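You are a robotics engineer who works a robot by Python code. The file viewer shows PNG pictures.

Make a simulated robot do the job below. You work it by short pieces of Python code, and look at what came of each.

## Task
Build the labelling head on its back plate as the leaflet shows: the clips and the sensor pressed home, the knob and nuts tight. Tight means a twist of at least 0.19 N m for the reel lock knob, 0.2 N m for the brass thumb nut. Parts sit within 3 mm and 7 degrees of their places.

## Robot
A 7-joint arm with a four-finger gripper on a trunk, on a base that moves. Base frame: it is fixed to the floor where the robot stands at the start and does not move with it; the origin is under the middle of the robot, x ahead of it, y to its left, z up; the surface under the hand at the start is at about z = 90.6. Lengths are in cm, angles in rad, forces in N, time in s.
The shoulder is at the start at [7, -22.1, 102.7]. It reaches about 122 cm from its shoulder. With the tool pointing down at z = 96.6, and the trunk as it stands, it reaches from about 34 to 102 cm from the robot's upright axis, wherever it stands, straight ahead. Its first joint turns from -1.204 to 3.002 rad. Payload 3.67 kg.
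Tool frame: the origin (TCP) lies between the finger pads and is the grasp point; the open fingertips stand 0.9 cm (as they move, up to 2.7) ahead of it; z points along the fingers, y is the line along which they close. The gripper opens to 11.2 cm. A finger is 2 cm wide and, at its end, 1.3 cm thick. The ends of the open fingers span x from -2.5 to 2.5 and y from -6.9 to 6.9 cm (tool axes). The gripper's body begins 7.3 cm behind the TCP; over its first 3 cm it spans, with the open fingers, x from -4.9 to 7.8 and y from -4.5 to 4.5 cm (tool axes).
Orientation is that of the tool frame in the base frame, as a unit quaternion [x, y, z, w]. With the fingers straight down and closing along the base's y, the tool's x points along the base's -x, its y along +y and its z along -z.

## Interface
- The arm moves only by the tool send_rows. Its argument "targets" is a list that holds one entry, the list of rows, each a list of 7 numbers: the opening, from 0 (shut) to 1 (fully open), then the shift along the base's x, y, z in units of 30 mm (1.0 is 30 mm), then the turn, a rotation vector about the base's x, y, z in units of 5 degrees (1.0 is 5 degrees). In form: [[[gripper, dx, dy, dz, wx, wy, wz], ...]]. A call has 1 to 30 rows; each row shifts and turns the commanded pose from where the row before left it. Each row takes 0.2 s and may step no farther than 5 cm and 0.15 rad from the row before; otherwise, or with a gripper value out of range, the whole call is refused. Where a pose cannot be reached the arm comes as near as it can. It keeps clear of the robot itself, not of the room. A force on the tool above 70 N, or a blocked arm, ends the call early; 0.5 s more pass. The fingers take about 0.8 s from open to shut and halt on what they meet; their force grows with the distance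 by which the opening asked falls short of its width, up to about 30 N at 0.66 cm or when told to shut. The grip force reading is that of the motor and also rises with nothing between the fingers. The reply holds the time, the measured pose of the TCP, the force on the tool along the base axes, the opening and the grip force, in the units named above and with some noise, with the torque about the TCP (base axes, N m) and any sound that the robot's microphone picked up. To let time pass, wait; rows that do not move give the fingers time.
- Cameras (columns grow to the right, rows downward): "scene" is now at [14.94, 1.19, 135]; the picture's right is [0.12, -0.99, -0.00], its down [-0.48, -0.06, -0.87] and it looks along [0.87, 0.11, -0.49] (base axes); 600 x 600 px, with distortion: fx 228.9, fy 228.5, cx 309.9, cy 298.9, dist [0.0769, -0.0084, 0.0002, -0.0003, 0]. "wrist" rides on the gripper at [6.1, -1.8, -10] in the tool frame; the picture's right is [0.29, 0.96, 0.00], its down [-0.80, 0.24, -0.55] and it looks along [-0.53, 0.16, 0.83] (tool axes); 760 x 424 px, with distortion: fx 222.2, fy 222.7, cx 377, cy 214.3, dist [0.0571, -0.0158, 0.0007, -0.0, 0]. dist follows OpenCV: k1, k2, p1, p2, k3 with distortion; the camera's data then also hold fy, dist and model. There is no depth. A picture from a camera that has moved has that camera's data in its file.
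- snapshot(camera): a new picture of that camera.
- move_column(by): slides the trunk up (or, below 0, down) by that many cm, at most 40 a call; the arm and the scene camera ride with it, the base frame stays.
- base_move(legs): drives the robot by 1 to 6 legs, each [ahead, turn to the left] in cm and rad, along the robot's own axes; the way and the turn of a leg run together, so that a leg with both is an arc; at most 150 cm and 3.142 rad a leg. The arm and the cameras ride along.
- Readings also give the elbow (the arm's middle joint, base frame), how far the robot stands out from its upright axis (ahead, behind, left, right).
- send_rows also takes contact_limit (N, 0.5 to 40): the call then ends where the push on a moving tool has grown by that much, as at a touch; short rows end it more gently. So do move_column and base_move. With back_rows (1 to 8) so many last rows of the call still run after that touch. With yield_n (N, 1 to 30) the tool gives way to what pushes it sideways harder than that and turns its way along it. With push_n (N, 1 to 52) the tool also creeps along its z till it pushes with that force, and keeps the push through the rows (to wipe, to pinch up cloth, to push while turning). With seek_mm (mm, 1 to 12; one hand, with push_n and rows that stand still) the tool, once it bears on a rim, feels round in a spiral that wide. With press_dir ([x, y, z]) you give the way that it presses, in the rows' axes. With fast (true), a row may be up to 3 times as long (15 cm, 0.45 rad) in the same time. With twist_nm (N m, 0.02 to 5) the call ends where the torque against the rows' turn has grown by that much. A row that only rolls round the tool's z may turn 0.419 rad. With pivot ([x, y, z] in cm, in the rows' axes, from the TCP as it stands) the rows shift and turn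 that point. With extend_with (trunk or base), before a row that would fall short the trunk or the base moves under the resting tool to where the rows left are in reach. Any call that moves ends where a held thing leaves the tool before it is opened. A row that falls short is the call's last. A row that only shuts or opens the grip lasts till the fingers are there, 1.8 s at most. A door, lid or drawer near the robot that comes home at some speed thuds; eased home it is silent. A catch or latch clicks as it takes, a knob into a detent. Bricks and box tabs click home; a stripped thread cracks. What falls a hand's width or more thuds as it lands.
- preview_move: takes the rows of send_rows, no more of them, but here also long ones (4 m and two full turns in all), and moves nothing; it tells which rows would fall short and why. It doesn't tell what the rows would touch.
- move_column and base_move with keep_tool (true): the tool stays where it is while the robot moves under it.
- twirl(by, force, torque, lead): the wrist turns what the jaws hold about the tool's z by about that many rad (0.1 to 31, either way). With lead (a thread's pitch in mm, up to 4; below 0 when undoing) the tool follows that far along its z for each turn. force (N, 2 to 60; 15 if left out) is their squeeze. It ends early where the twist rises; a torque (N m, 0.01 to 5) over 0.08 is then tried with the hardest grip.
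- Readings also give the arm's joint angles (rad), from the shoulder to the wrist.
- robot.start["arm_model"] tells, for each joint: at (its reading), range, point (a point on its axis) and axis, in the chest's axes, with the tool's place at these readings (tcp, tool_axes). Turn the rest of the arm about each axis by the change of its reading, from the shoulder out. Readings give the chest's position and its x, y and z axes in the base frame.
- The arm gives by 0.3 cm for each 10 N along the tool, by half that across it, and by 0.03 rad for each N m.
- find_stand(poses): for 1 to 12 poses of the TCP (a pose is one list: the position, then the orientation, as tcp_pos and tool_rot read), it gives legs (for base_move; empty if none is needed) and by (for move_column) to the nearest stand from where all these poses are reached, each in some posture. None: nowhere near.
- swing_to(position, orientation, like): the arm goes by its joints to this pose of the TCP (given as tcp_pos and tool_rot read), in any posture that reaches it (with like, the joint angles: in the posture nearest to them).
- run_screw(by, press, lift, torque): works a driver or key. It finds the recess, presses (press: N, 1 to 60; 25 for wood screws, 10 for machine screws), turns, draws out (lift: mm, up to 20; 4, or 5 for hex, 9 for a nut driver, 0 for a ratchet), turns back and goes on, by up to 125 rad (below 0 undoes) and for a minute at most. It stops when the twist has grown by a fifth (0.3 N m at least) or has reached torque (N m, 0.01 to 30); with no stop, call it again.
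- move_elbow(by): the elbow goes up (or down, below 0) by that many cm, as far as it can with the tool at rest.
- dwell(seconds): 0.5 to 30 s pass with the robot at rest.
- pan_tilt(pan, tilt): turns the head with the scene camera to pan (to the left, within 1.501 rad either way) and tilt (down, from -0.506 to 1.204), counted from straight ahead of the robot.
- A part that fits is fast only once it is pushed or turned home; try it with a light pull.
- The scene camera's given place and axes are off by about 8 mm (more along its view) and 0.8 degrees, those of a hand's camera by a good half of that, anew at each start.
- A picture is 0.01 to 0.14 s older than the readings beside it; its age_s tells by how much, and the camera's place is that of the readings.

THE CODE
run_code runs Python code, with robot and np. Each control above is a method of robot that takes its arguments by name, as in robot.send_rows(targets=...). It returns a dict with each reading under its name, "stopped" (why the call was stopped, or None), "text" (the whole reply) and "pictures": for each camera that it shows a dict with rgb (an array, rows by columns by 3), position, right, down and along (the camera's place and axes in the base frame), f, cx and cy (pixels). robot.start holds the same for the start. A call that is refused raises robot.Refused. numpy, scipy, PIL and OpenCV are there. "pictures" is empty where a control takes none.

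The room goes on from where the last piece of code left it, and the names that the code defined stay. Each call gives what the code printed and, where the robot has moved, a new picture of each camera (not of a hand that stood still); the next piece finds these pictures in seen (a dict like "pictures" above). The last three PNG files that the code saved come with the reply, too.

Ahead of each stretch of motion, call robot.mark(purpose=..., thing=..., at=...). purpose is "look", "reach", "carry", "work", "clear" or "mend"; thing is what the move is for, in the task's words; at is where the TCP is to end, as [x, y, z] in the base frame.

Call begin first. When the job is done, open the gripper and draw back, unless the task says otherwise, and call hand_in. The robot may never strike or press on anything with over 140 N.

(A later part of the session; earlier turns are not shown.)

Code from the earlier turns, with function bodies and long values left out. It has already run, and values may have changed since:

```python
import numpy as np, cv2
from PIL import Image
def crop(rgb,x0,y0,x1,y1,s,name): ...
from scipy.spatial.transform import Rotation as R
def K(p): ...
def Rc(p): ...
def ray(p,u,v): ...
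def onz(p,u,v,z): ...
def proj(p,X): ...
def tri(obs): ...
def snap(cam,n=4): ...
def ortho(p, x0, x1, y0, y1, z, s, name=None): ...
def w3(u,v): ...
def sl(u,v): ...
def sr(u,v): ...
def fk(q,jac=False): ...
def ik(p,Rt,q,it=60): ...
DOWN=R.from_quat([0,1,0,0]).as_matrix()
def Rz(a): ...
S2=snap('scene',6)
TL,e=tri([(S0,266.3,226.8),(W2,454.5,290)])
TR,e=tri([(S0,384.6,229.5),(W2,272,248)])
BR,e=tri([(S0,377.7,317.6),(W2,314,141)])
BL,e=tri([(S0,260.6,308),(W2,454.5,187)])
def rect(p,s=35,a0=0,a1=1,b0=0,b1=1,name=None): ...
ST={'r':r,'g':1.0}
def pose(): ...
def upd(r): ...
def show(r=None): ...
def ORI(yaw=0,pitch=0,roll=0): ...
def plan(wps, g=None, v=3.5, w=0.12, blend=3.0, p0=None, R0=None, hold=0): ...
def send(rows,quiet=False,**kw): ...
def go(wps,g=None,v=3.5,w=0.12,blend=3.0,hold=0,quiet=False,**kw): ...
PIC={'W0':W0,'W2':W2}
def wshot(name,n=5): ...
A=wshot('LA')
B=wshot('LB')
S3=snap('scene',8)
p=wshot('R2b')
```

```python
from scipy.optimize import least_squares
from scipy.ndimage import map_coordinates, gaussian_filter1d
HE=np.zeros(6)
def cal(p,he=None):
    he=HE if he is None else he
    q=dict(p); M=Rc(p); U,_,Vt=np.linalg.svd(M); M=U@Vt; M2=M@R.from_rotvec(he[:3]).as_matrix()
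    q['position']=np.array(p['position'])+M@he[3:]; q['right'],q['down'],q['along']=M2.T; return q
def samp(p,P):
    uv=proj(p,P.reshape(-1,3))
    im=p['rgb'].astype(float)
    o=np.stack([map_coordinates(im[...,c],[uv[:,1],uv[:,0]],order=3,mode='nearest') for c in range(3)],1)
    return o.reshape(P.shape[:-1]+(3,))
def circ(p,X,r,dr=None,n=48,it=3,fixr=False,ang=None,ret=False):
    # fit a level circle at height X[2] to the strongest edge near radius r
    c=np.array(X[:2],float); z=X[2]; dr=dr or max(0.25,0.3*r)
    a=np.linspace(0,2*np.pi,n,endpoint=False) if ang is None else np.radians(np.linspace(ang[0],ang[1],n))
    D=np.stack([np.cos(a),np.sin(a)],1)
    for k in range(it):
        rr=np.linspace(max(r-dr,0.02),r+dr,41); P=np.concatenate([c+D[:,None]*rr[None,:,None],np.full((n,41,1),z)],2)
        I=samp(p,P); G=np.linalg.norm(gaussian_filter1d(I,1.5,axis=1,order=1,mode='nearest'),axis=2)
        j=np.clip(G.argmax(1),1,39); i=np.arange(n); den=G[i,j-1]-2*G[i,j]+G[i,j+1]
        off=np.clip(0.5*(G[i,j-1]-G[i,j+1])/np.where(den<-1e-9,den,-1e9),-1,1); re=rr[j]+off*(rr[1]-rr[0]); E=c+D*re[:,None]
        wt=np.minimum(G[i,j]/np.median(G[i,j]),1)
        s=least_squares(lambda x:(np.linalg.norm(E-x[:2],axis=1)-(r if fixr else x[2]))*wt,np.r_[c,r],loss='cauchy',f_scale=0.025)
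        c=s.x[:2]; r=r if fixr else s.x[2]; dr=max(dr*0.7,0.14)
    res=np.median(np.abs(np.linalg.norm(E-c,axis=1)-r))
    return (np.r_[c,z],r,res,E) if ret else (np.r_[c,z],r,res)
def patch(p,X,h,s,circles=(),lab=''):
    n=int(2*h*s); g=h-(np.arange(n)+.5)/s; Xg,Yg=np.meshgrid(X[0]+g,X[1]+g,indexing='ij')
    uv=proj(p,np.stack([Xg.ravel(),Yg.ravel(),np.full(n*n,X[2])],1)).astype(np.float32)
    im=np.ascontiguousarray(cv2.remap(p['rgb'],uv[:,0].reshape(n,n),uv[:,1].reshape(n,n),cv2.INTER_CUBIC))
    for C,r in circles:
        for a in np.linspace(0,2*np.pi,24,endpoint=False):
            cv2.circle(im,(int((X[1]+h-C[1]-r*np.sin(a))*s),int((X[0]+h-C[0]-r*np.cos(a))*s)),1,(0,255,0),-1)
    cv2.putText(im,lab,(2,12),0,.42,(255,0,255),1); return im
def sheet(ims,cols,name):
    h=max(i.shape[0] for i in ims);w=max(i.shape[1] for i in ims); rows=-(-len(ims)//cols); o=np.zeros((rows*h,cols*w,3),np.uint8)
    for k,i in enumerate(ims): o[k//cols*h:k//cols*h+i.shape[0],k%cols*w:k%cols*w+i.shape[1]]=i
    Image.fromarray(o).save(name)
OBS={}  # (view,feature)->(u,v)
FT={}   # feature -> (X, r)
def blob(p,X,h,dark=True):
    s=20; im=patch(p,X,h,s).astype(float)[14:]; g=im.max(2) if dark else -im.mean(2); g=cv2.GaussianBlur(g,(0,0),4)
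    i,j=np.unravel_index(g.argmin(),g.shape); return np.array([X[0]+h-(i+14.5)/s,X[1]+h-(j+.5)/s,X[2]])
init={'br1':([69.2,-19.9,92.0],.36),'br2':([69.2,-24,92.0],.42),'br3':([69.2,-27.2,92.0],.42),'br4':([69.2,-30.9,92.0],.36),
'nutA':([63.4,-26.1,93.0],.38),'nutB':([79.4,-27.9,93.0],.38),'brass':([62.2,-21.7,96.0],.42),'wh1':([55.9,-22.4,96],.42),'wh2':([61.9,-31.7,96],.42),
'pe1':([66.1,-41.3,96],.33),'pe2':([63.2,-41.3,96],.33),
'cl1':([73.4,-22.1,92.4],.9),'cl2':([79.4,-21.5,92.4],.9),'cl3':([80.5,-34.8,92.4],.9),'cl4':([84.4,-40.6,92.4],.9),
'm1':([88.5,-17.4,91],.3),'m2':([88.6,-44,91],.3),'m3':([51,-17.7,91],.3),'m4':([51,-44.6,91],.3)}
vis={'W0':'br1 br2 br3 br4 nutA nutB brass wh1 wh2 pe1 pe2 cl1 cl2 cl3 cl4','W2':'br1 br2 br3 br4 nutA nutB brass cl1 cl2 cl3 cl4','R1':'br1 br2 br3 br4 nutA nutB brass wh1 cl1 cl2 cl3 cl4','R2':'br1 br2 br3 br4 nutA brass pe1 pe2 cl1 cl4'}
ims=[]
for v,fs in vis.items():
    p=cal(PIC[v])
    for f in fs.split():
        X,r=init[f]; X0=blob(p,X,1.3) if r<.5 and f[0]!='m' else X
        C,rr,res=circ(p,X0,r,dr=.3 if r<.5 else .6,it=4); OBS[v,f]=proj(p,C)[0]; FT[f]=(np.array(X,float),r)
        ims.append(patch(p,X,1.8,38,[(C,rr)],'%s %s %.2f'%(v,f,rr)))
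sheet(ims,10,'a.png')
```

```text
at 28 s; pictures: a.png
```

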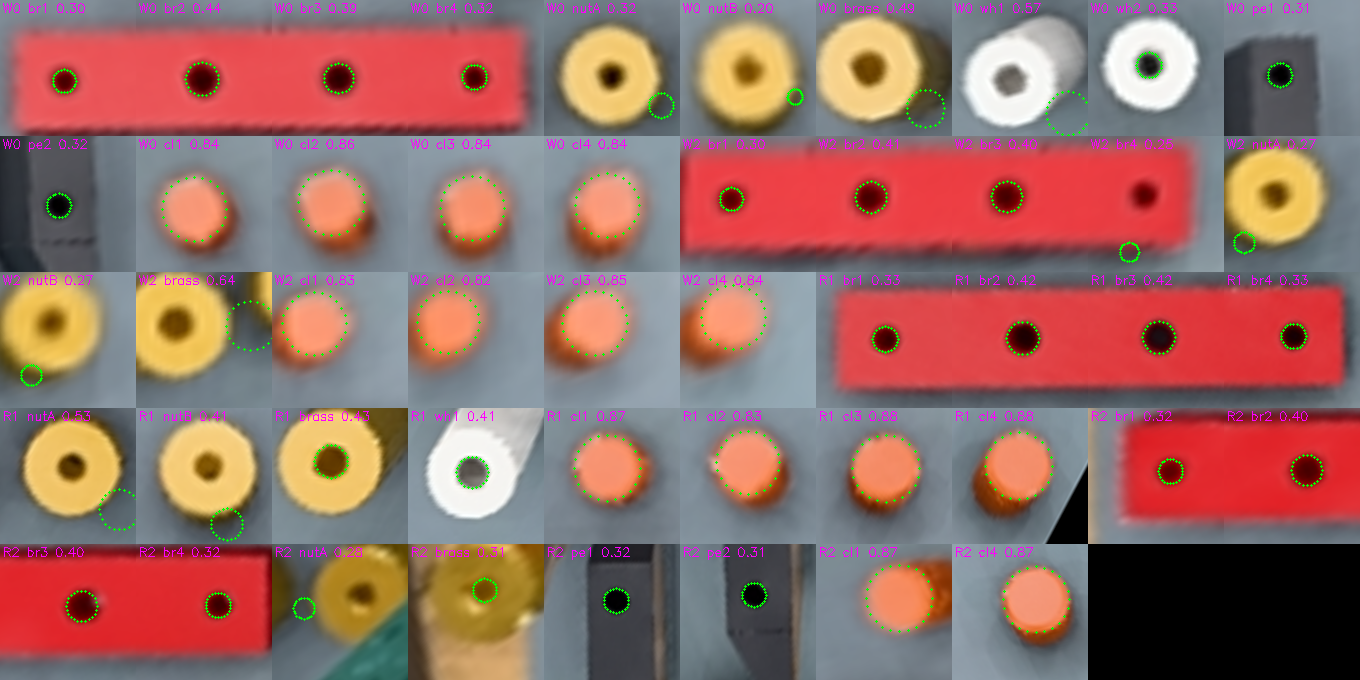

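```python
def blob(p,X,h,r=0.35,dark=True):
    s=20; im=patch(p,X,h+1,s).astype(float); g=im.max(2) if dark else -im.mean(2)
    n=int(2.2*r*s)+1; yy,xx=np.mgrid[-n:n+1,-n:n+1]; d=np.hypot(xx,yy)/s; inner=(d<r*.9).astype(float); inner/=inner.sum()
    c=cv2.filter2D(g,-1,inner); best=None
    an=np.arctan2(yy,xx)
    for k in range(4):
        ring=((d>r*1.2)&(d<r*2.1)&(np.cos(an-k*np.pi/2)>.7)).astype(float); ring/=ring.sum(); e=cv2.filter2D(g,-1,ring)-c
        best=e if best is None else np.minimum(best,e)
    best=best[s:-s,s:-s]; i,j=np.unravel_index(best.argmax(),best.shape); return np.array([X[0]+h-(i+.5)/s,X[1]+h-(j+.5)/s,X[2]])
def observe(v,f,X=None,r=None,h=1.2,ims=None,mode='hole',dr=None,ang=None):
    p=cal(PIC[v]); X=np.array(FT[f][0] if X is None else X,float); r=r or FT[f][1]
    X0=blob(p,X,h,r,mode=='hole') if mode in('hole','bright') else X
    C,rr,res=circ(p,X0,r,dr=dr or (.22 if r<.5 else .45),it=4,ang=ang); OBS[v,f]=proj(p,C)[0]
    if f not in FT: FT[f]=(C,r)
    if ims is not None: hh=max(1.8,r+.5); ims.append(patch(p,X,hh,68/hh,[(C,rr)],'%s %s %.2f'%(v,f,rr)))
    return C,rr,res
ims=[]
for v,fs in vis.items():
    for f in fs.split():
        X,r=init[f]; observe(v,f,X,r,ims=ims,mode='hole' if r<.5 else 'edge',dr=None if r<.5 else .6)
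for v,f in [('R1','m1'),('R1','m2'),('R1','m3'),('R2','m1'),('W0','m1'),('W0','m3'),('LB','m1')]:
    observe(v,f,*init[f],ims=ims,mode='bright')
sheet(ims,10,'a.png')
# leaflet correspondences
def LP(a,b): return (TL*(1-a)+TR*a)*(1-b)+(BL*(1-a)+BR*a)*b
RE={v:cv2.cvtColor(rect(PIC[v],20),cv2.COLOR_RGB2GRAY).astype(np.float32) for v in('W2','LA','LB','R1')}
wL=np.linalg.norm(TR-TL)*20;hL=np.linalg.norm(BL-TL)*20
for k in RE: RE[k]=cv2.GaussianBlur(RE[k],(0,0),1.5 if k=='W2' else 3)
n=0
for ref,others in(('LA',('W2','LB','R1')),('LB',('W2','R1'))):
    cs=cv2.goodFeaturesToTrack(RE[ref],150,0.02,30,blockSize=15)[:,0].astype(int)
    for x,y in cs:
        if x<62 or y<62 or x>wL-62 or y>hL-40: continue
        T=RE[ref][y-22:y+23,x-22:x+23]
        if np.median(T)<110: continue
        f='L%s%d_%d'%(ref,x,y); got={}
        for o in others:
            Wn=RE[o][y-60:y+61,x-60:x+61]; m=cv2.matchTemplate(Wn,T,cv2.TM_CCOEFF_NORMED); i,j=np.unravel_index(m.argmax(),m.shape)
            if m.max()<.95 or i in(0,m.shape[0]-1) or j in(0,m.shape[1]-1): continue
            di=.5*(m[i-1,j]-m[i+1,j])/(m[i-1,j]-2*m[i,j]+m[i+1,j]);dj=.5*(m[i,j-1]-m[i,j+1])/(m[i,j-1]-2*m[i,j]+m[i,j+1])
            got[o]=proj(PIC[o],LP((x+j+dj-38)/wL,(y+i+di-38)/hL))[0]
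        if got:
            FT[f]=(LP(x/wL,y/hL),0); OBS[ref,f]=proj(PIC[ref],FT[f][0])[0]
            for o in got: OBS[o,f]=got[o]
            n+=1
from collections import Counter
print(n,Counter(v for v,f in OBS))
```

```text
133 Counter({'W2': 132, 'LA': 89, 'LB': 79, 'R1': 56, 'W0': 17, 'R2': 11})
at 28 s; pictures: a.png
```

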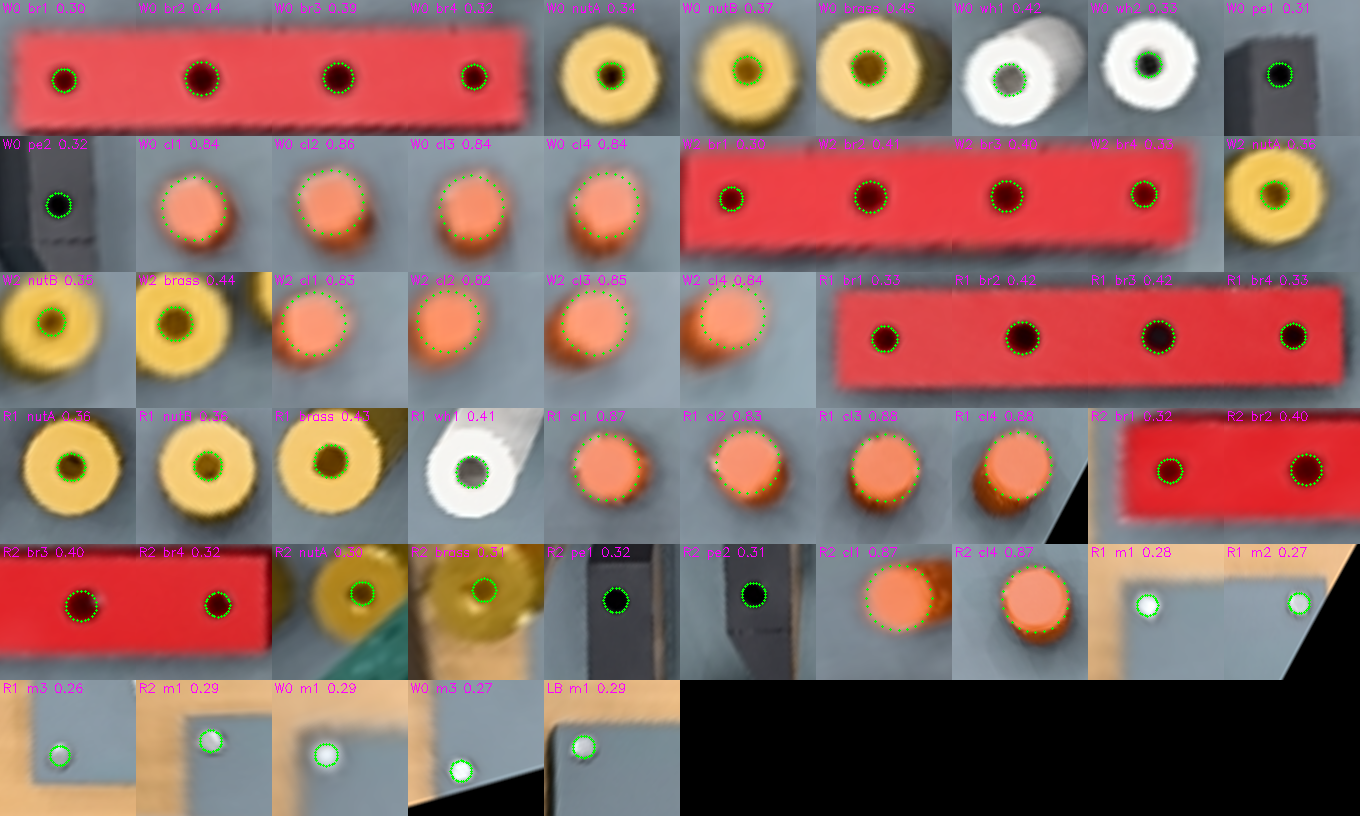

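```python
from scipy.sparse import lil_matrix
DV={}
def camv(v,he=None,dv=None):
    q=cal(PIC[v],he); dv=DV.get(v,np.zeros(6)) if dv is None else dv
    Rd=R.from_rotvec(dv[:3]).as_matrix(); t=PIC[v].get('tcp',q['position']); q['position']=t+Rd@(q['position']-t)+dv[3:]
    for k in('right','down','along'): q[k]=Rd@q[k]
    return q
def bundle(verbose=True,fixhe=False):
    global HE
    cnt=Counter(f for v,f in OBS); fs=[f for f in cnt if cnt[f]>1]; fi={f:i for i,f in enumerate(fs)}
    vs=sorted({v for v,f in OBS if f in fi}); by={v:[f for (vv,f) in OBS if vv==v and f in fi] for v in vs}
    ix={v:np.array([fi[f] for f in by[v]]) for v in vs}; uv={v:np.array([OBS[v,f] for f in by[v]]) for v in vs}
    nv=len(vs); sv=np.array([[.001]*3+[.02]*3 if v!='W0' else [.005]*3+[.5]*3 for v in vs]); he0=HE.copy() if fixhe else np.zeros(6); sh=np.r_[[.008]*3,[.45]*3]*(1e-3 if fixhe else 1)
    def fun(x):
        he=x[:6];dv=x[6:6+6*nv].reshape(-1,6);X=x[6+6*nv:].reshape(-1,3)
        e=np.concatenate([(proj(camv(v,he,dv[i]),X[ix[v]])-uv[v]).ravel()/.25 for i,v in enumerate(vs)])
        e=np.sign(e)*np.sqrt(4*np.log1p(e*e/4))
        return np.r_[e,(he-he0)/sh,(dv/sv).ravel()]
    x0=np.r_[HE,np.array([DV.get(v,np.zeros(6)) for v in vs]).ravel(),np.array([FT[f][0] for f in fs]).ravel()]
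    m=len(fun(x0)); S=lil_matrix((m,len(x0)),dtype=int); k=0
    for i,v in enumerate(vs):
        for j in ix[v]:
            S[k:k+2,:6]=1;S[k:k+2,6+6*i:12+6*i]=1;S[k:k+2,6+6*nv+3*j:9+6*nv+3*j]=1;k+=2
    for j in range(6+6*nv): S[k+j,j]=1
    from scipy.optimize._numdiff import approx_derivative,group_columns
    S=S.tocsr(); gr=group_columns(S); x=x0; lam=1e-3; c=np.sum(fun(x)**2)
    for it in range(60):
        J=approx_derivative(fun,x,method='2-point',abs_step=1e-6,sparsity=(S,gr)); H=(J.T@J).toarray(); g=J.T@fun(x)
        while lam<1e6:
            d=-np.linalg.solve(H+lam*np.diag(np.diag(H))*1e-2+1e-6*np.eye(len(x)),g); c2=np.sum(fun(x+d)**2)
            if c2<c: break
            lam*=5
        if c2>=c: break
        x=x+d; lam/=5; dc=c-c2; c=c2
        if dc<1e-3: break
    HE=x[:6].copy(); X=x[6+6*nv:].reshape(-1,3); cov=np.linalg.inv(H+1e-6*np.eye(len(x))); sd=np.sqrt(np.diag(cov))
    for i,v in enumerate(vs): DV[v]=x[6+6*i:12+6*i].copy()
    for f in fs: FT[f]=(X[fi[f]].copy(),FT[f][1])
    print('HE deg',np.degrees(HE[:3]).round(2),'+-',np.degrees(sd[:3]).round(2),'cm',HE[3:].round(3),'+-',sd[3:6].round(3))
    if verbose:
        for v in vs:
            e=np.linalg.norm(proj(camv(v),X[ix[v]])-uv[v],axis=1); print(v,len(e),'med %.2f'%np.median(e),'dv',np.degrees(DV[v][:3]).round(2),DV[v][3:].round(3),[(f,round(a,1)) for f,a in zip(by[v],e) if a>.8 and f[0]!='L'])
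        for f in fs:
            if f[0]!='L': print(f,FT[f][0].round(2),sd[6+6*nv+3*fi[f]:9+6*nv+3*fi[f]].round(2),cnt[f])
for f in list(FT):
    o=[(PIC[v],*OBS[v,ff]) for v,ff in OBS if ff==f]
    if len(o)>1: FT[f]=(tri(o)[0],FT[f][1])
bundle()
```

```text
HE deg [-0.01 -0.27  0.59] +- [0.07 0.08 0.09] cm [-0.187  0.141  0.347] +- [0.051 0.084 0.098]
LA 89 med 0.03 dv [ 0.04 -0.04  0.01] [-0.01   0.046  0.025] []
LB 79 med 0.03 dv [-0.06  0.02 -0.04] [ 0.007 -0.05  -0.021] []
R1 55 med 0.10 dv [0.04 0.1  0.05] [-0.033  0.01   0.013] []
R2 11 med 0.12 dv [ 0.01 -0.06  0.02] [0.02  0.001 0.005] []
W0 16 med 0.11 dv [ 0.04 -0.05 -0.02] [0.083 0.19  0.006] []
W2 132 med 0.07 dv [ 0.   -0.03 -0.07] [ 0.016 -0.008 -0.022] []
br1 [ 69.51 -19.58  91.56] [0.06 0.05 0.13] 4
br2 [ 69.5  -23.77  91.59] [0.06 0.05 0.13] 4
br3 [ 69.48 -26.99  91.61] [0.06 0.05 0.13] 4
br4 [ 69.47 -30.7   91.58] [0.06 0.05 0.13] 4
nutA [ 63.74 -25.81  92.31] [0.07 0.06 0.13] 4
nutB [ 80.02 -27.84  92.33] [0.06 0.04 0.16] 3
brass [ 62.77 -21.03  95.49] [0.07 0.06 0.12] 4
wh1 [ 56.09 -21.81  95.54] [0.1  0.07 0.16] 2
pe1 [ 66.28 -40.9   95.54] [0.07 0.06 0.15] 2
pe2 [ 63.51 -40.92  95.57] [0.08 0.06 0.14] 2
cl1 [ 73.96 -21.65  91.76] [0.06 0.05 0.13] 4
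cl2 [ 80.23 -21.17  91.58] [0.06 0.05 0.16] 3
cl3 [ 81.02 -34.78  91.7 ] [0.06 0.05 0.18] 3
cl4 [ 84.99 -40.66  91.62] [0.04 0.05 0.15] 4
m1 [ 89.13 -17.04  90.53] [0.05 0.04 0.12] 4
m3 [ 50.96 -16.93  90.65] [0.14 0.1  0.21] 2
at 28 s; pictures: none, as the robot has not moved
```

```python
def toolcam(p):
    q=cal(p); Rt,t=p['Rt'],p['tcp']; q['position']=Rt.T@(q['position']-t)
    for k in('right','down','along'): q[k]=Rt.T@q[k]
    return q
tc=[toolcam(PIC[v]) for v in('W2','LA','LB','R1','R2','R2b')]
TC={k:np.mean([t[k] for t in tc],0) for k in('position','right','down','along')}
print({k:v.round(4) for k,v in TC.items()},np.std([t['position'] for t in tc],0))
def onplane(p,u,v,ax,val):
    o,d=ray(p,u,v); return o+d*(val-o[ax])/d[ax]
t=toolcam(PIC['R2b'])
for (u,v),s in [((748,500),1),((700,587),1),((683,630),1),((645,697),1),((387,395),-1),((373,470),-1),((862,628),1),((795,733),1)]:
    U,V=200+(u+.5)/3-.5,(v+.5)/3-.5; print(onplane(t,U,V,1,s*6.73/2).round(2),onplane(t,U,V,2,2.2).round(2))
p=camv('R2')
C,rr,res=circ(p,blob(p,[77,-35.4,91.6],1),.48); print(C,rr,res)
ortho(p,72,84,-42,-22,91.6,60,'a.png')
crop(PIC['R2b']['rgb'],230,110,530,270,5,'b.png')
crop(PIC['R1']['rgb'],170,110,570,290,4,'c.png')
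```

```text
{'position': array([ 5.8235, -1.9572, -9.6611]), 'right': array([ 0.2775,  0.9607, -0.0035]), 'down': array([-0.7999,  0.229 , -0.5547]), 'along': array([-0.5321,  0.1567,  0.832 ])} [0.04567655 0.10658964 0.02631502]
[2.42 3.37 2.29] [2.44 3.33 2.2 ]
[0.37 3.37 2.51] [0.51 3.23 2.2 ]
[-0.61  3.37  2.32] [-0.54  3.31  2.2 ]
[-2.7   3.37  2.59] [-2.43  3.2   2.2 ]
[ 2.6  -3.36  1.7 ] [ 2.46 -3.43  2.2 ]
[ 1.42 -3.36  1.39] [ 1.1  -3.47  2.2 ]
[ 2.64  3.37 -2.54] [0.52 6.86 2.2 ]
[ 0.89  3.37 -2.59] [-2.47  6.94  2.2 ]
[ 77.07440985 -35.17166017  91.6       ] 0.5128872118532981 0.00872067754221617
at 28 s; pictures: a.png, b.png, c.png
```

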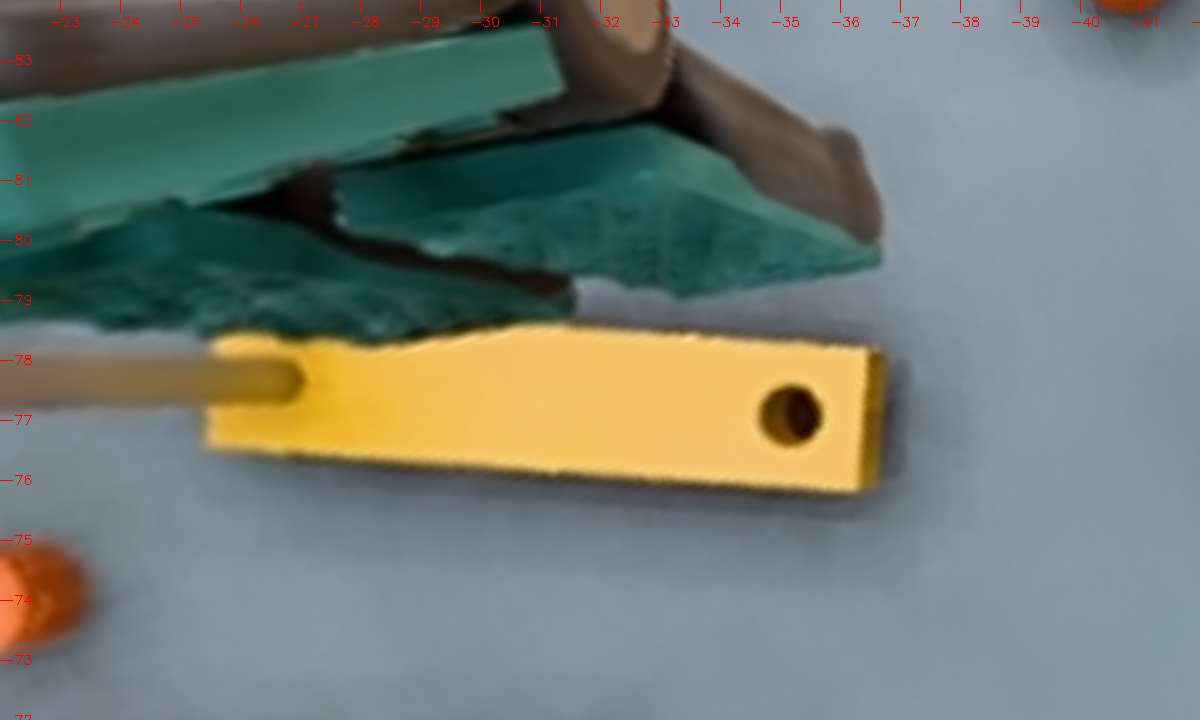

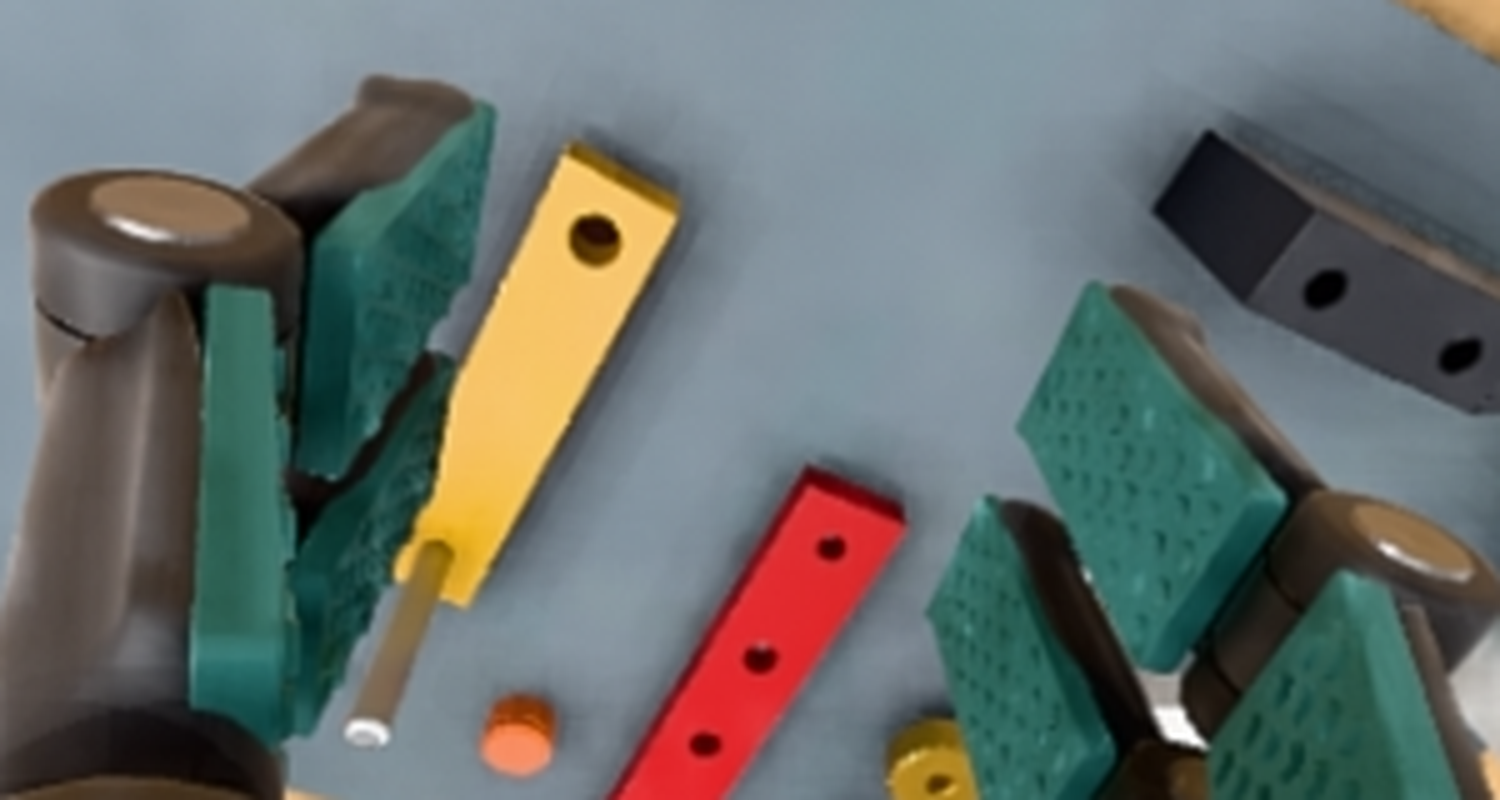

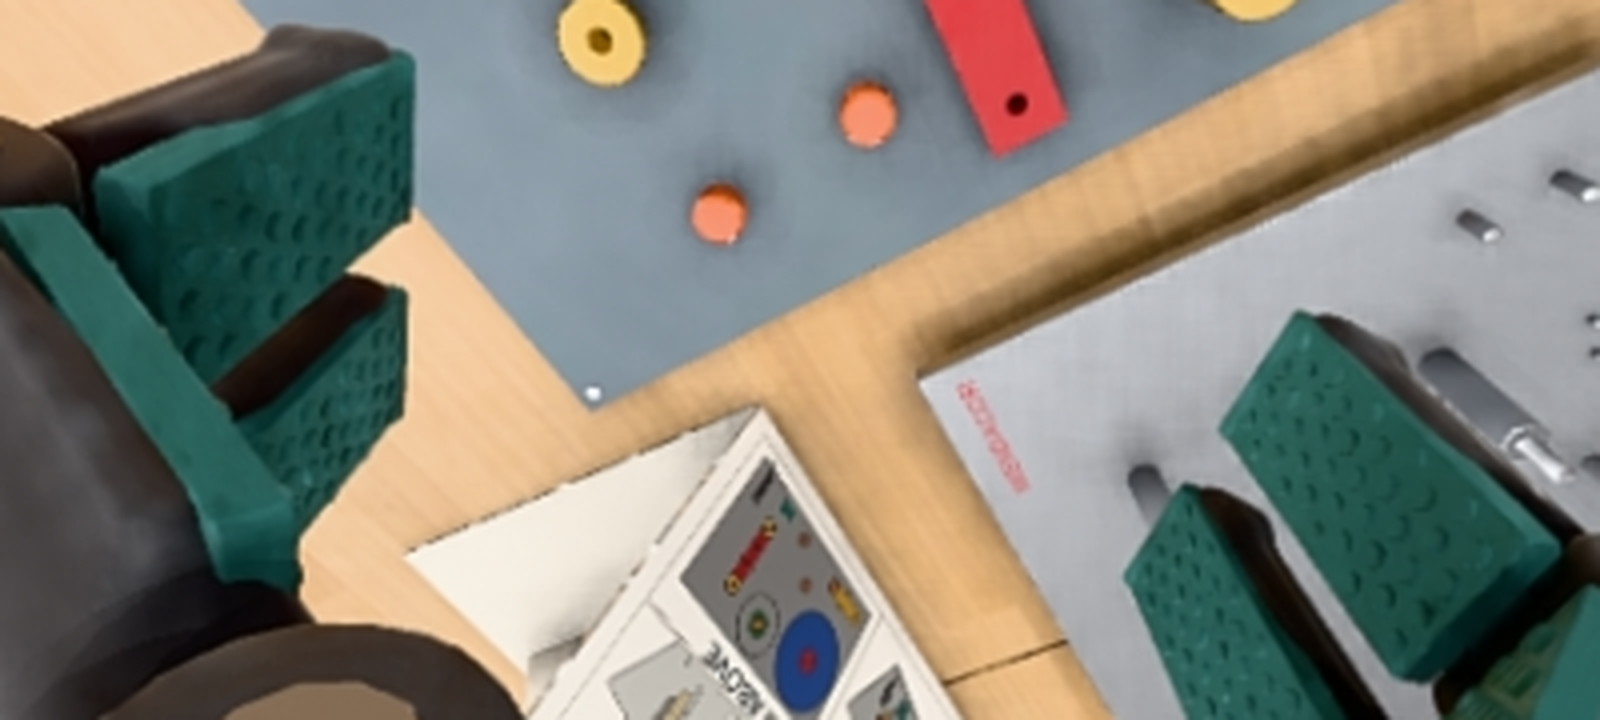

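```python
for i in range(4):
    s=robot.snapshot(camera='wrist'); p=s['pictures']['wrist']; print(list(s.keys()),p['position'],p['along'],p['right'])
r=ST['r']; print(r['pictures'].keys())
for k,p in r['pictures'].items(): print(k,p['position'],p['along'],p['right'])
t,Rt=pose(); p=r['pictures'].get('wrist',p); print(Rt.T@(p['position']-t),Rt.T@Rc(p))
r0=robot.start; p=r0['pictures']['wrist']; Rt=R.from_quat(r0['tool_rot']).as_matrix(); print(Rt.T@(p['position']-r0['tcp_pos']),Rt.T@Rc(p))
for v in('W2','LA','LB','R1','R2'):
    p=PIC[v]; print(v,(p['Rt'].T@(p['position']-p['tcp'])).round(2),(p['Rt'].T@p['along']).round(4),(p['Rt'].T@p['right']).round(4))
```

```text
['stopped', 'text', 'taken', 'pictures'] [ 77.77 -43.43 112.92] [-0.2445  0.4972 -0.8324] [-0.8981 -0.4397  0.0011]
['stopped', 'text', 'taken', 'pictures'] [ 77.77 -43.43 112.92] [-0.2445  0.4972 -0.8324] [-0.8981 -0.4397  0.0011]
['stopped', 'text', 'taken', 'pictures'] [ 77.77 -43.43 112.92] [-0.2445  0.4972 -0.8324] [-0.8981 -0.4397  0.0011]
['stopped', 'text', 'taken', 'pictures'] [ 77.77 -43.43 112.92] [-0.2445  0.4972 -0.8324] [-0.8981 -0.4397  0.0011]
dict_keys([])
[ 6.19838222 -1.81930115 -9.88347617] [[ 0.28700951 -0.79745026 -0.53066711]
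 [ 0.95787918  0.23679196  0.16229848]
 [-0.00373259 -0.55485431  0.83182298]]
[ 6.1403077  -1.94       -9.85230031] [[ 2.87699825e-01 -7.99004603e-01 -5.28032742e-01]
 [ 9.57700000e-01  2.39800000e-01  1.59000000e-01]
 [-3.75399825e-04 -5.51503095e-01  8.34157733e-01]]
W2 [ 6.07 -1.94 -9.83] [-0.5301  0.1615  0.8325] [ 0.2902  0.957  -0.001 ]
LA [ 6.19 -1.99 -9.84] [-0.5298  0.1613  0.8327] [ 0.2897  0.9571 -0.001 ]
LB [ 6.21 -1.68 -9.9 ] [-0.5321  0.1582  0.8318] [0.2866 0.958  0.0012]
R1 [ 6.17 -1.97 -9.89] [-0.5305  0.1612  0.8322] [ 0.2885  0.9575 -0.0015]
R2 [ 6.2  -1.82 -9.88] [-0.5307  0.1623  0.8318] [ 0.287   0.9579 -0.0037]
at 28 s; pictures: none, as the robot has not moved
```

```python
TCp=np.array([5.85,-1.88,-9.67]); TCR=np.stack([TC['right'],TC['down'],TC['along']],1); U,_,Vt=np.linalg.svd(TCR); TCR=U@Vt
def vpose(p=None):
    p=p or robot.snapshot(camera='wrist')['pictures']['wrist']
    q=cal(p); Rt=Rc(q)@TCR.T; return q['position']-Rt@TCp,Rt
def rpy(Rm): return np.degrees(R.from_matrix(Rm@DOWN.T).as_euler('xyz'))
def wshot(name,n=4):
    p=snap('wrist',n); p['tcp'],p['Rt']=vpose(p); p['width']=ST['r']['width']; PIC[name]=p
    t,Rt=pose(); print(name,'vis tcp',p['tcp'].round(2),rpy(p['Rt']).round(2),'| vis-read',(p['tcp']-t).round(2)); return cal(p)
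def tcam(p):
    q=dict(p); q['position']=TCp.copy(); q['right'],q['down'],q['along']=TCR.T; return q
def tip(w): return 2.7-7.8+np.sqrt(7.8**2-(w/2-.62)**2)
def go(wps,g=None,v=3.5,w=0.12,blend=3.0,hold=0,quiet=False,**kw):
    p0,R0=vpose(); return send(plan(wps,g,v,w,blend,p0,R0,hold),quiet,**kw)
def G(w): return w/11.2
robot.mark(purpose='reach',thing='yellow dancer arm',at=[77.1,-34.5,93.5])
go([([77.12,-34.5,96.3],ORI(86))],g=G(3.0),v=2)
p=wshot('Y1')
C,rr,res=circ(p,blob(p,[77.07,-35.17,91.6],1),.5); print(C,rr,res)
ortho(p,72,84,-42,-22,91.6,60,'a.png'); crop(p['rgb'],230,70,530,270,4,'b.png')
```

```text
t 29.2 stop: None | p [77.13, -34.48, 96.2] rpy [ 0.2  0.3 86.3] F [-0.2, -0.2, 0.6] T [-0.01, -0.03, 0.01] w 2.99 gf 0.1
   > joints allow a turn about the tool's z of: [5.76, -1.571]
Y1 vis tcp [ 77.15 -34.45  96.25] [ 0.15  0.28 86.22] | vis-read [0.02 0.03 0.05]
[ 77.00417514 -35.17798056  91.6       ] 0.534744569654345 0.007259418515317417
at 29 s; pictures: scene, wrist, a.png, b.png
```

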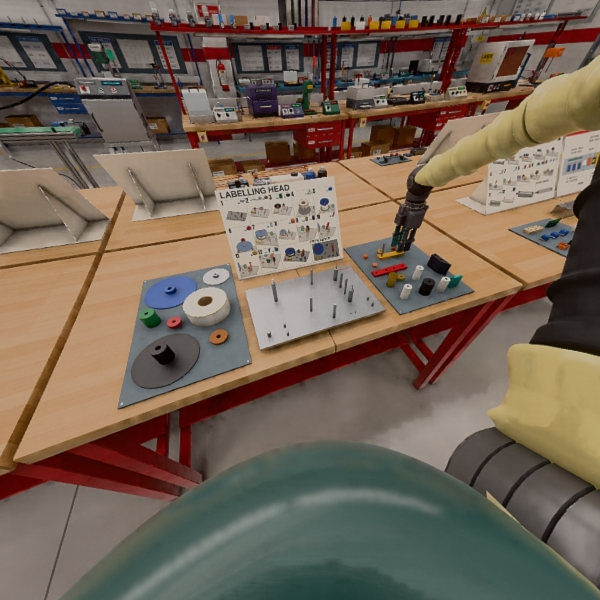

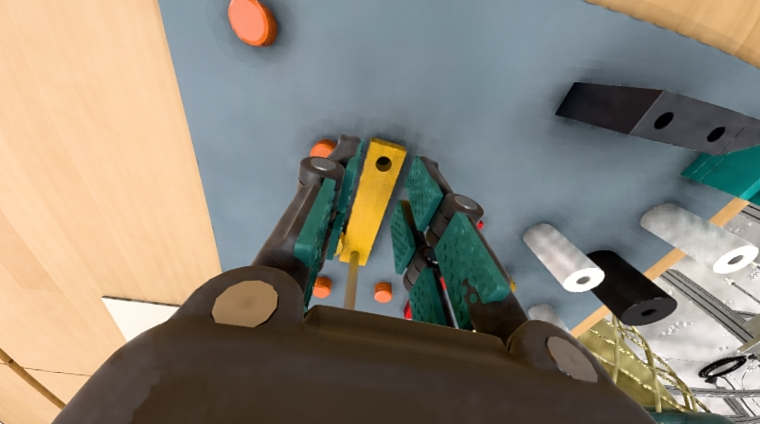

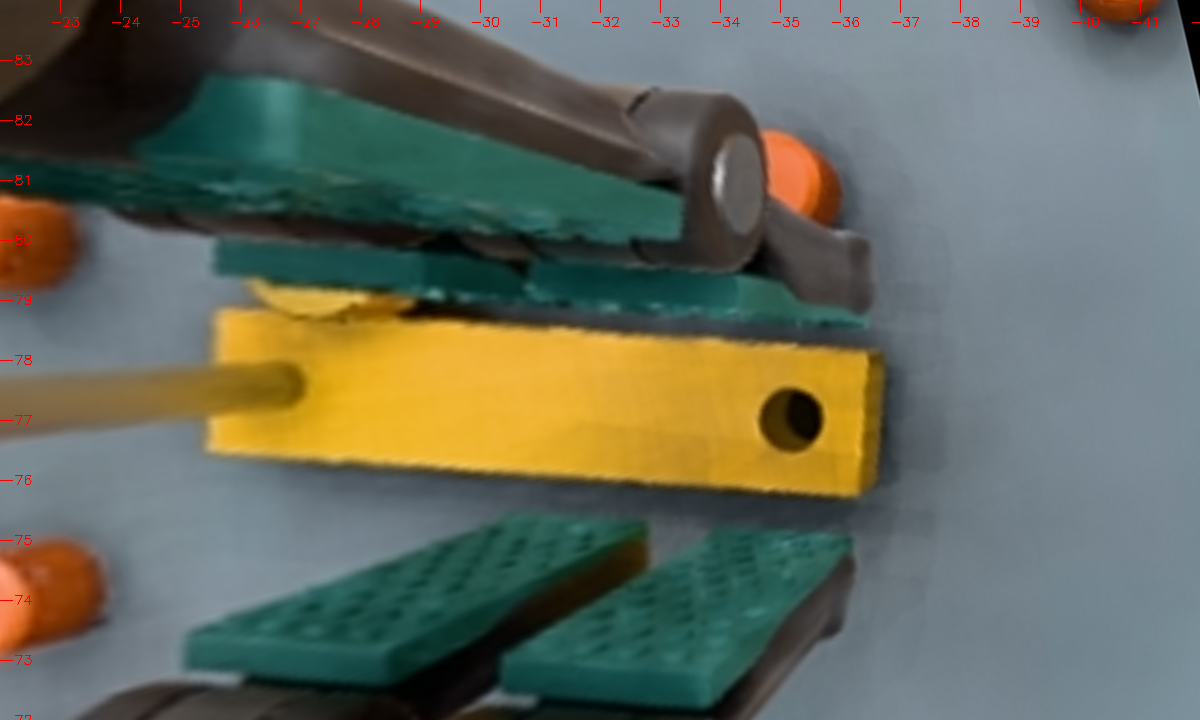

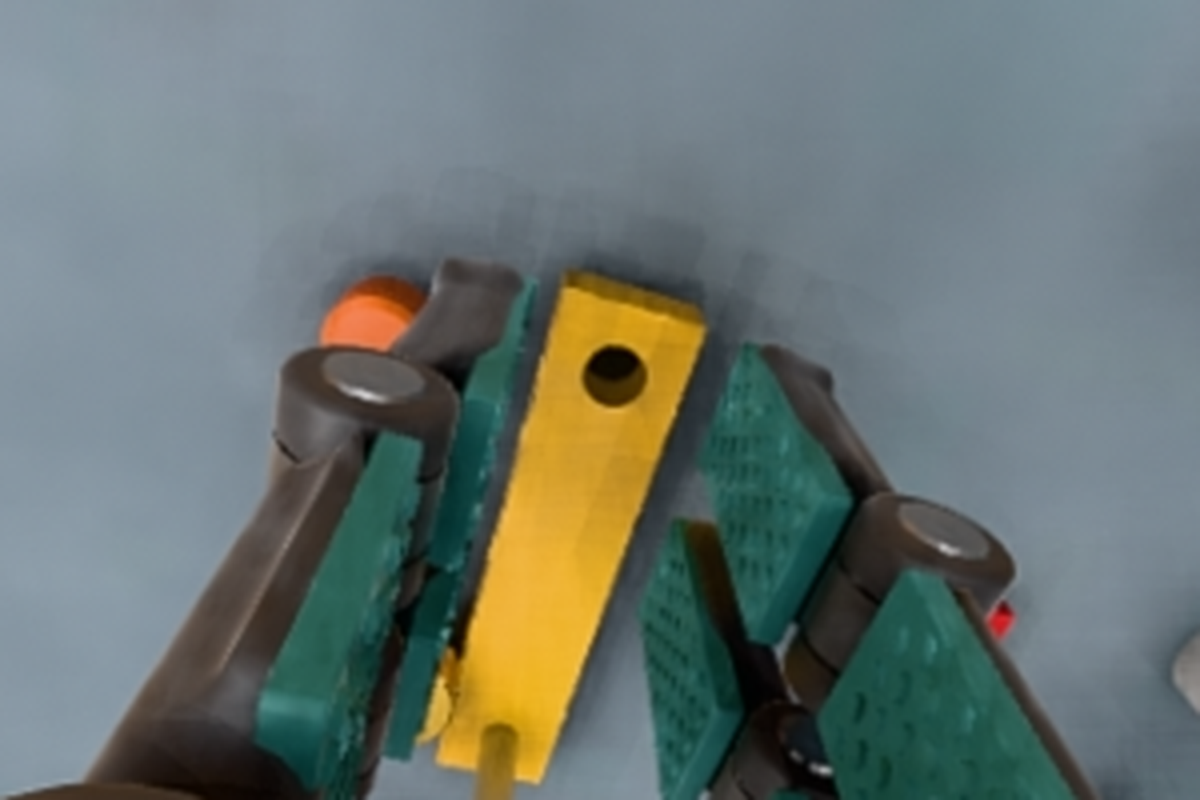

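```python
r=go([([77.05,-34.47,93.5],ORI(86))],v=1.0,contact_limit=4)
if not r['stopped']:
    r=send([[0,0,0,0,0,0,0]])
    p=wshot('Y2'); crop(p['rgb'],230,50,530,250,4,'a.png')
```

```text
t 30.8 stop: None | p [76.98, -34.5, 93.41] rpy [ 0.2  0.2 85.8] F [0.1, -0.6, -0.5] T [0.02, 0.04, 0.02] w 2.99 gf 0.0
   > joints allow a turn about the tool's z of: [5.76, -1.571]
t 31.8 stop: None | p [76.98, -34.5, 93.43] rpy [-0.3  0.2 85.9] F [-0.2, 0.3, 0.6] T [-0.04, -0.03, -0.03] w 2.44 gf 29.7
   > mean force: [-0.28, -0.16, 0.0]
   > joints allow a turn about the tool's z of: [5.76, -1.571]
Y2 vis tcp [ 77.12 -34.45  93.47] [-0.38  0.27 85.79] | vis-read [0.14 0.05 0.04]
at 32 s; pictures: scene, wrist, a.png
```

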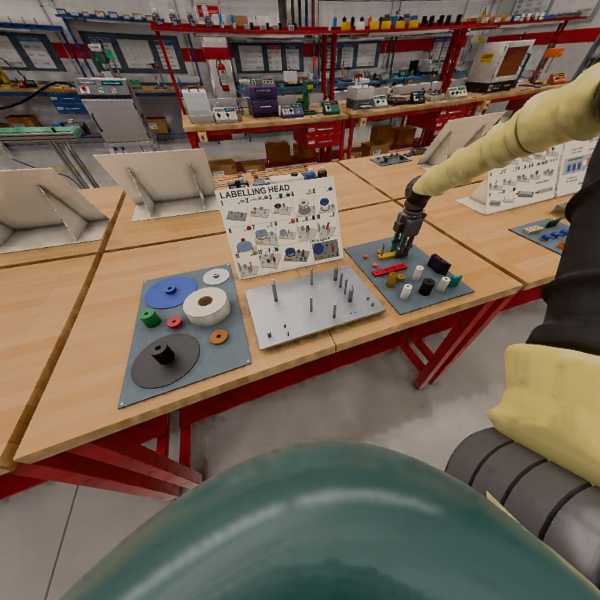

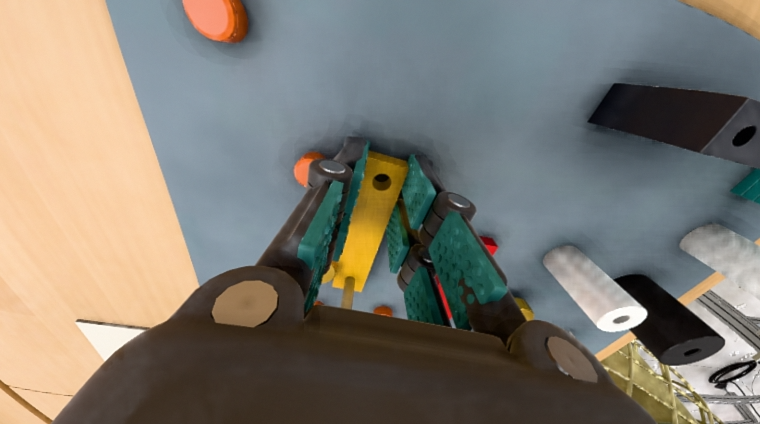

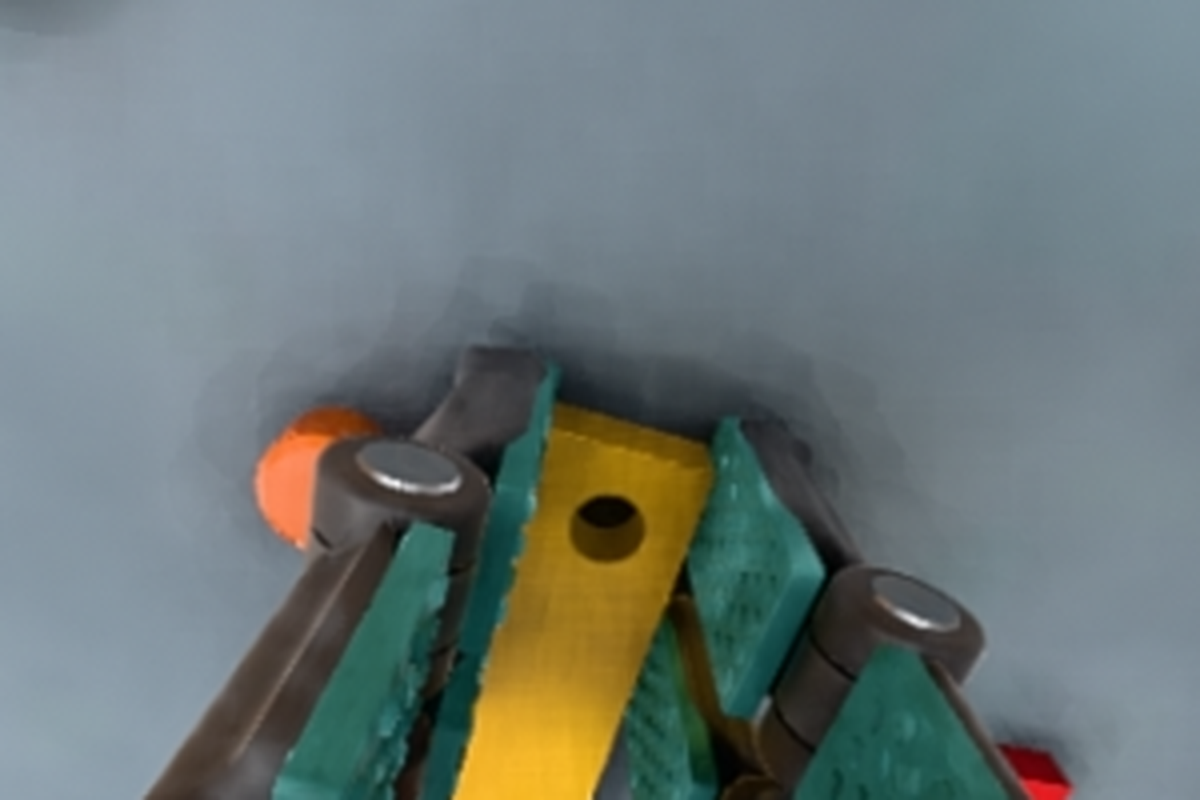

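```python
t=tcam(PIC['Y2']); zt=PIC['Y2']['tcp'][2]-91.6
H,rr,res=circ(t,[.7,0,zt],.52); print('hole in tool',H,rr,res)
robot.mark(purpose='carry',thing='yellow dancer arm',at=[54.7,23.3,96])
rows=plan([([76.5,-34.45,94.3],ORI(86)),([76.3,-34.4,99],ORI(86)),([72,-27,108],ORI(60)),([58,3,109],ORI(-25))],p0=vpose()[0],R0=vpose()[1],blend=1.5,w=.135); print(len(rows),robot.preview_move(targets=[rows])['text'])
send(rows); print(ST['r']['joint angles'])
p=wshot('P1'); ortho(p,48,80,-15,30,92.7,28,'a.png')
go([([55,19.5,103],ORI(-90))],w=.135); print(ST['r']['joint angles'])
p=wshot('P2'); ortho(p,48,80,-15,40,92.7,25,'b.png')
```

```text
hole in tool [ 0.65065917 -0.08103385  1.86905202] 0.5315847214395842 0.005264451487130006
18 every row is in reach
t 36.5 stop: None | p [57.75, 2.94, 108.89] rpy [  0.1  -0.3 -25.1] F [0.0, -0.4, -0.4] T [0.04, 0.04, 0.01] w 2.39 gf 29.8
   > joints allow a turn about the tool's z of: [0.698, -4.363]
[2.862, -0.086, -0.147, 2.217, 0.195, -0.663, 0.157]
P1 vis tcp [ 57.79   2.8  108.79] [ -0.06  -0.24 -25.02] | vis-read [ 0.04 -0.14 -0.1 ]
t 41.8 stop: None | p [55.06, 19.88, 103.31] rpy [  0.2   0.4 -90.2] F [0.4, 0.3, -0.7] T [0.04, 0.0, -0.03] w 2.39 gf 29.8
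   > joints allow a turn about the tool's z of: [1.396, -5.934]
[2.697, 0.215, 0.436, 2.276, -0.649, -0.627, 2.436]
P2 vis tcp [ 54.99  19.74 103.36] [  0.1    0.24 -90.02] | vis-read [-0.07 -0.14  0.05]
at 42 s; pictures: scene, wrist, a.png, b.png
```

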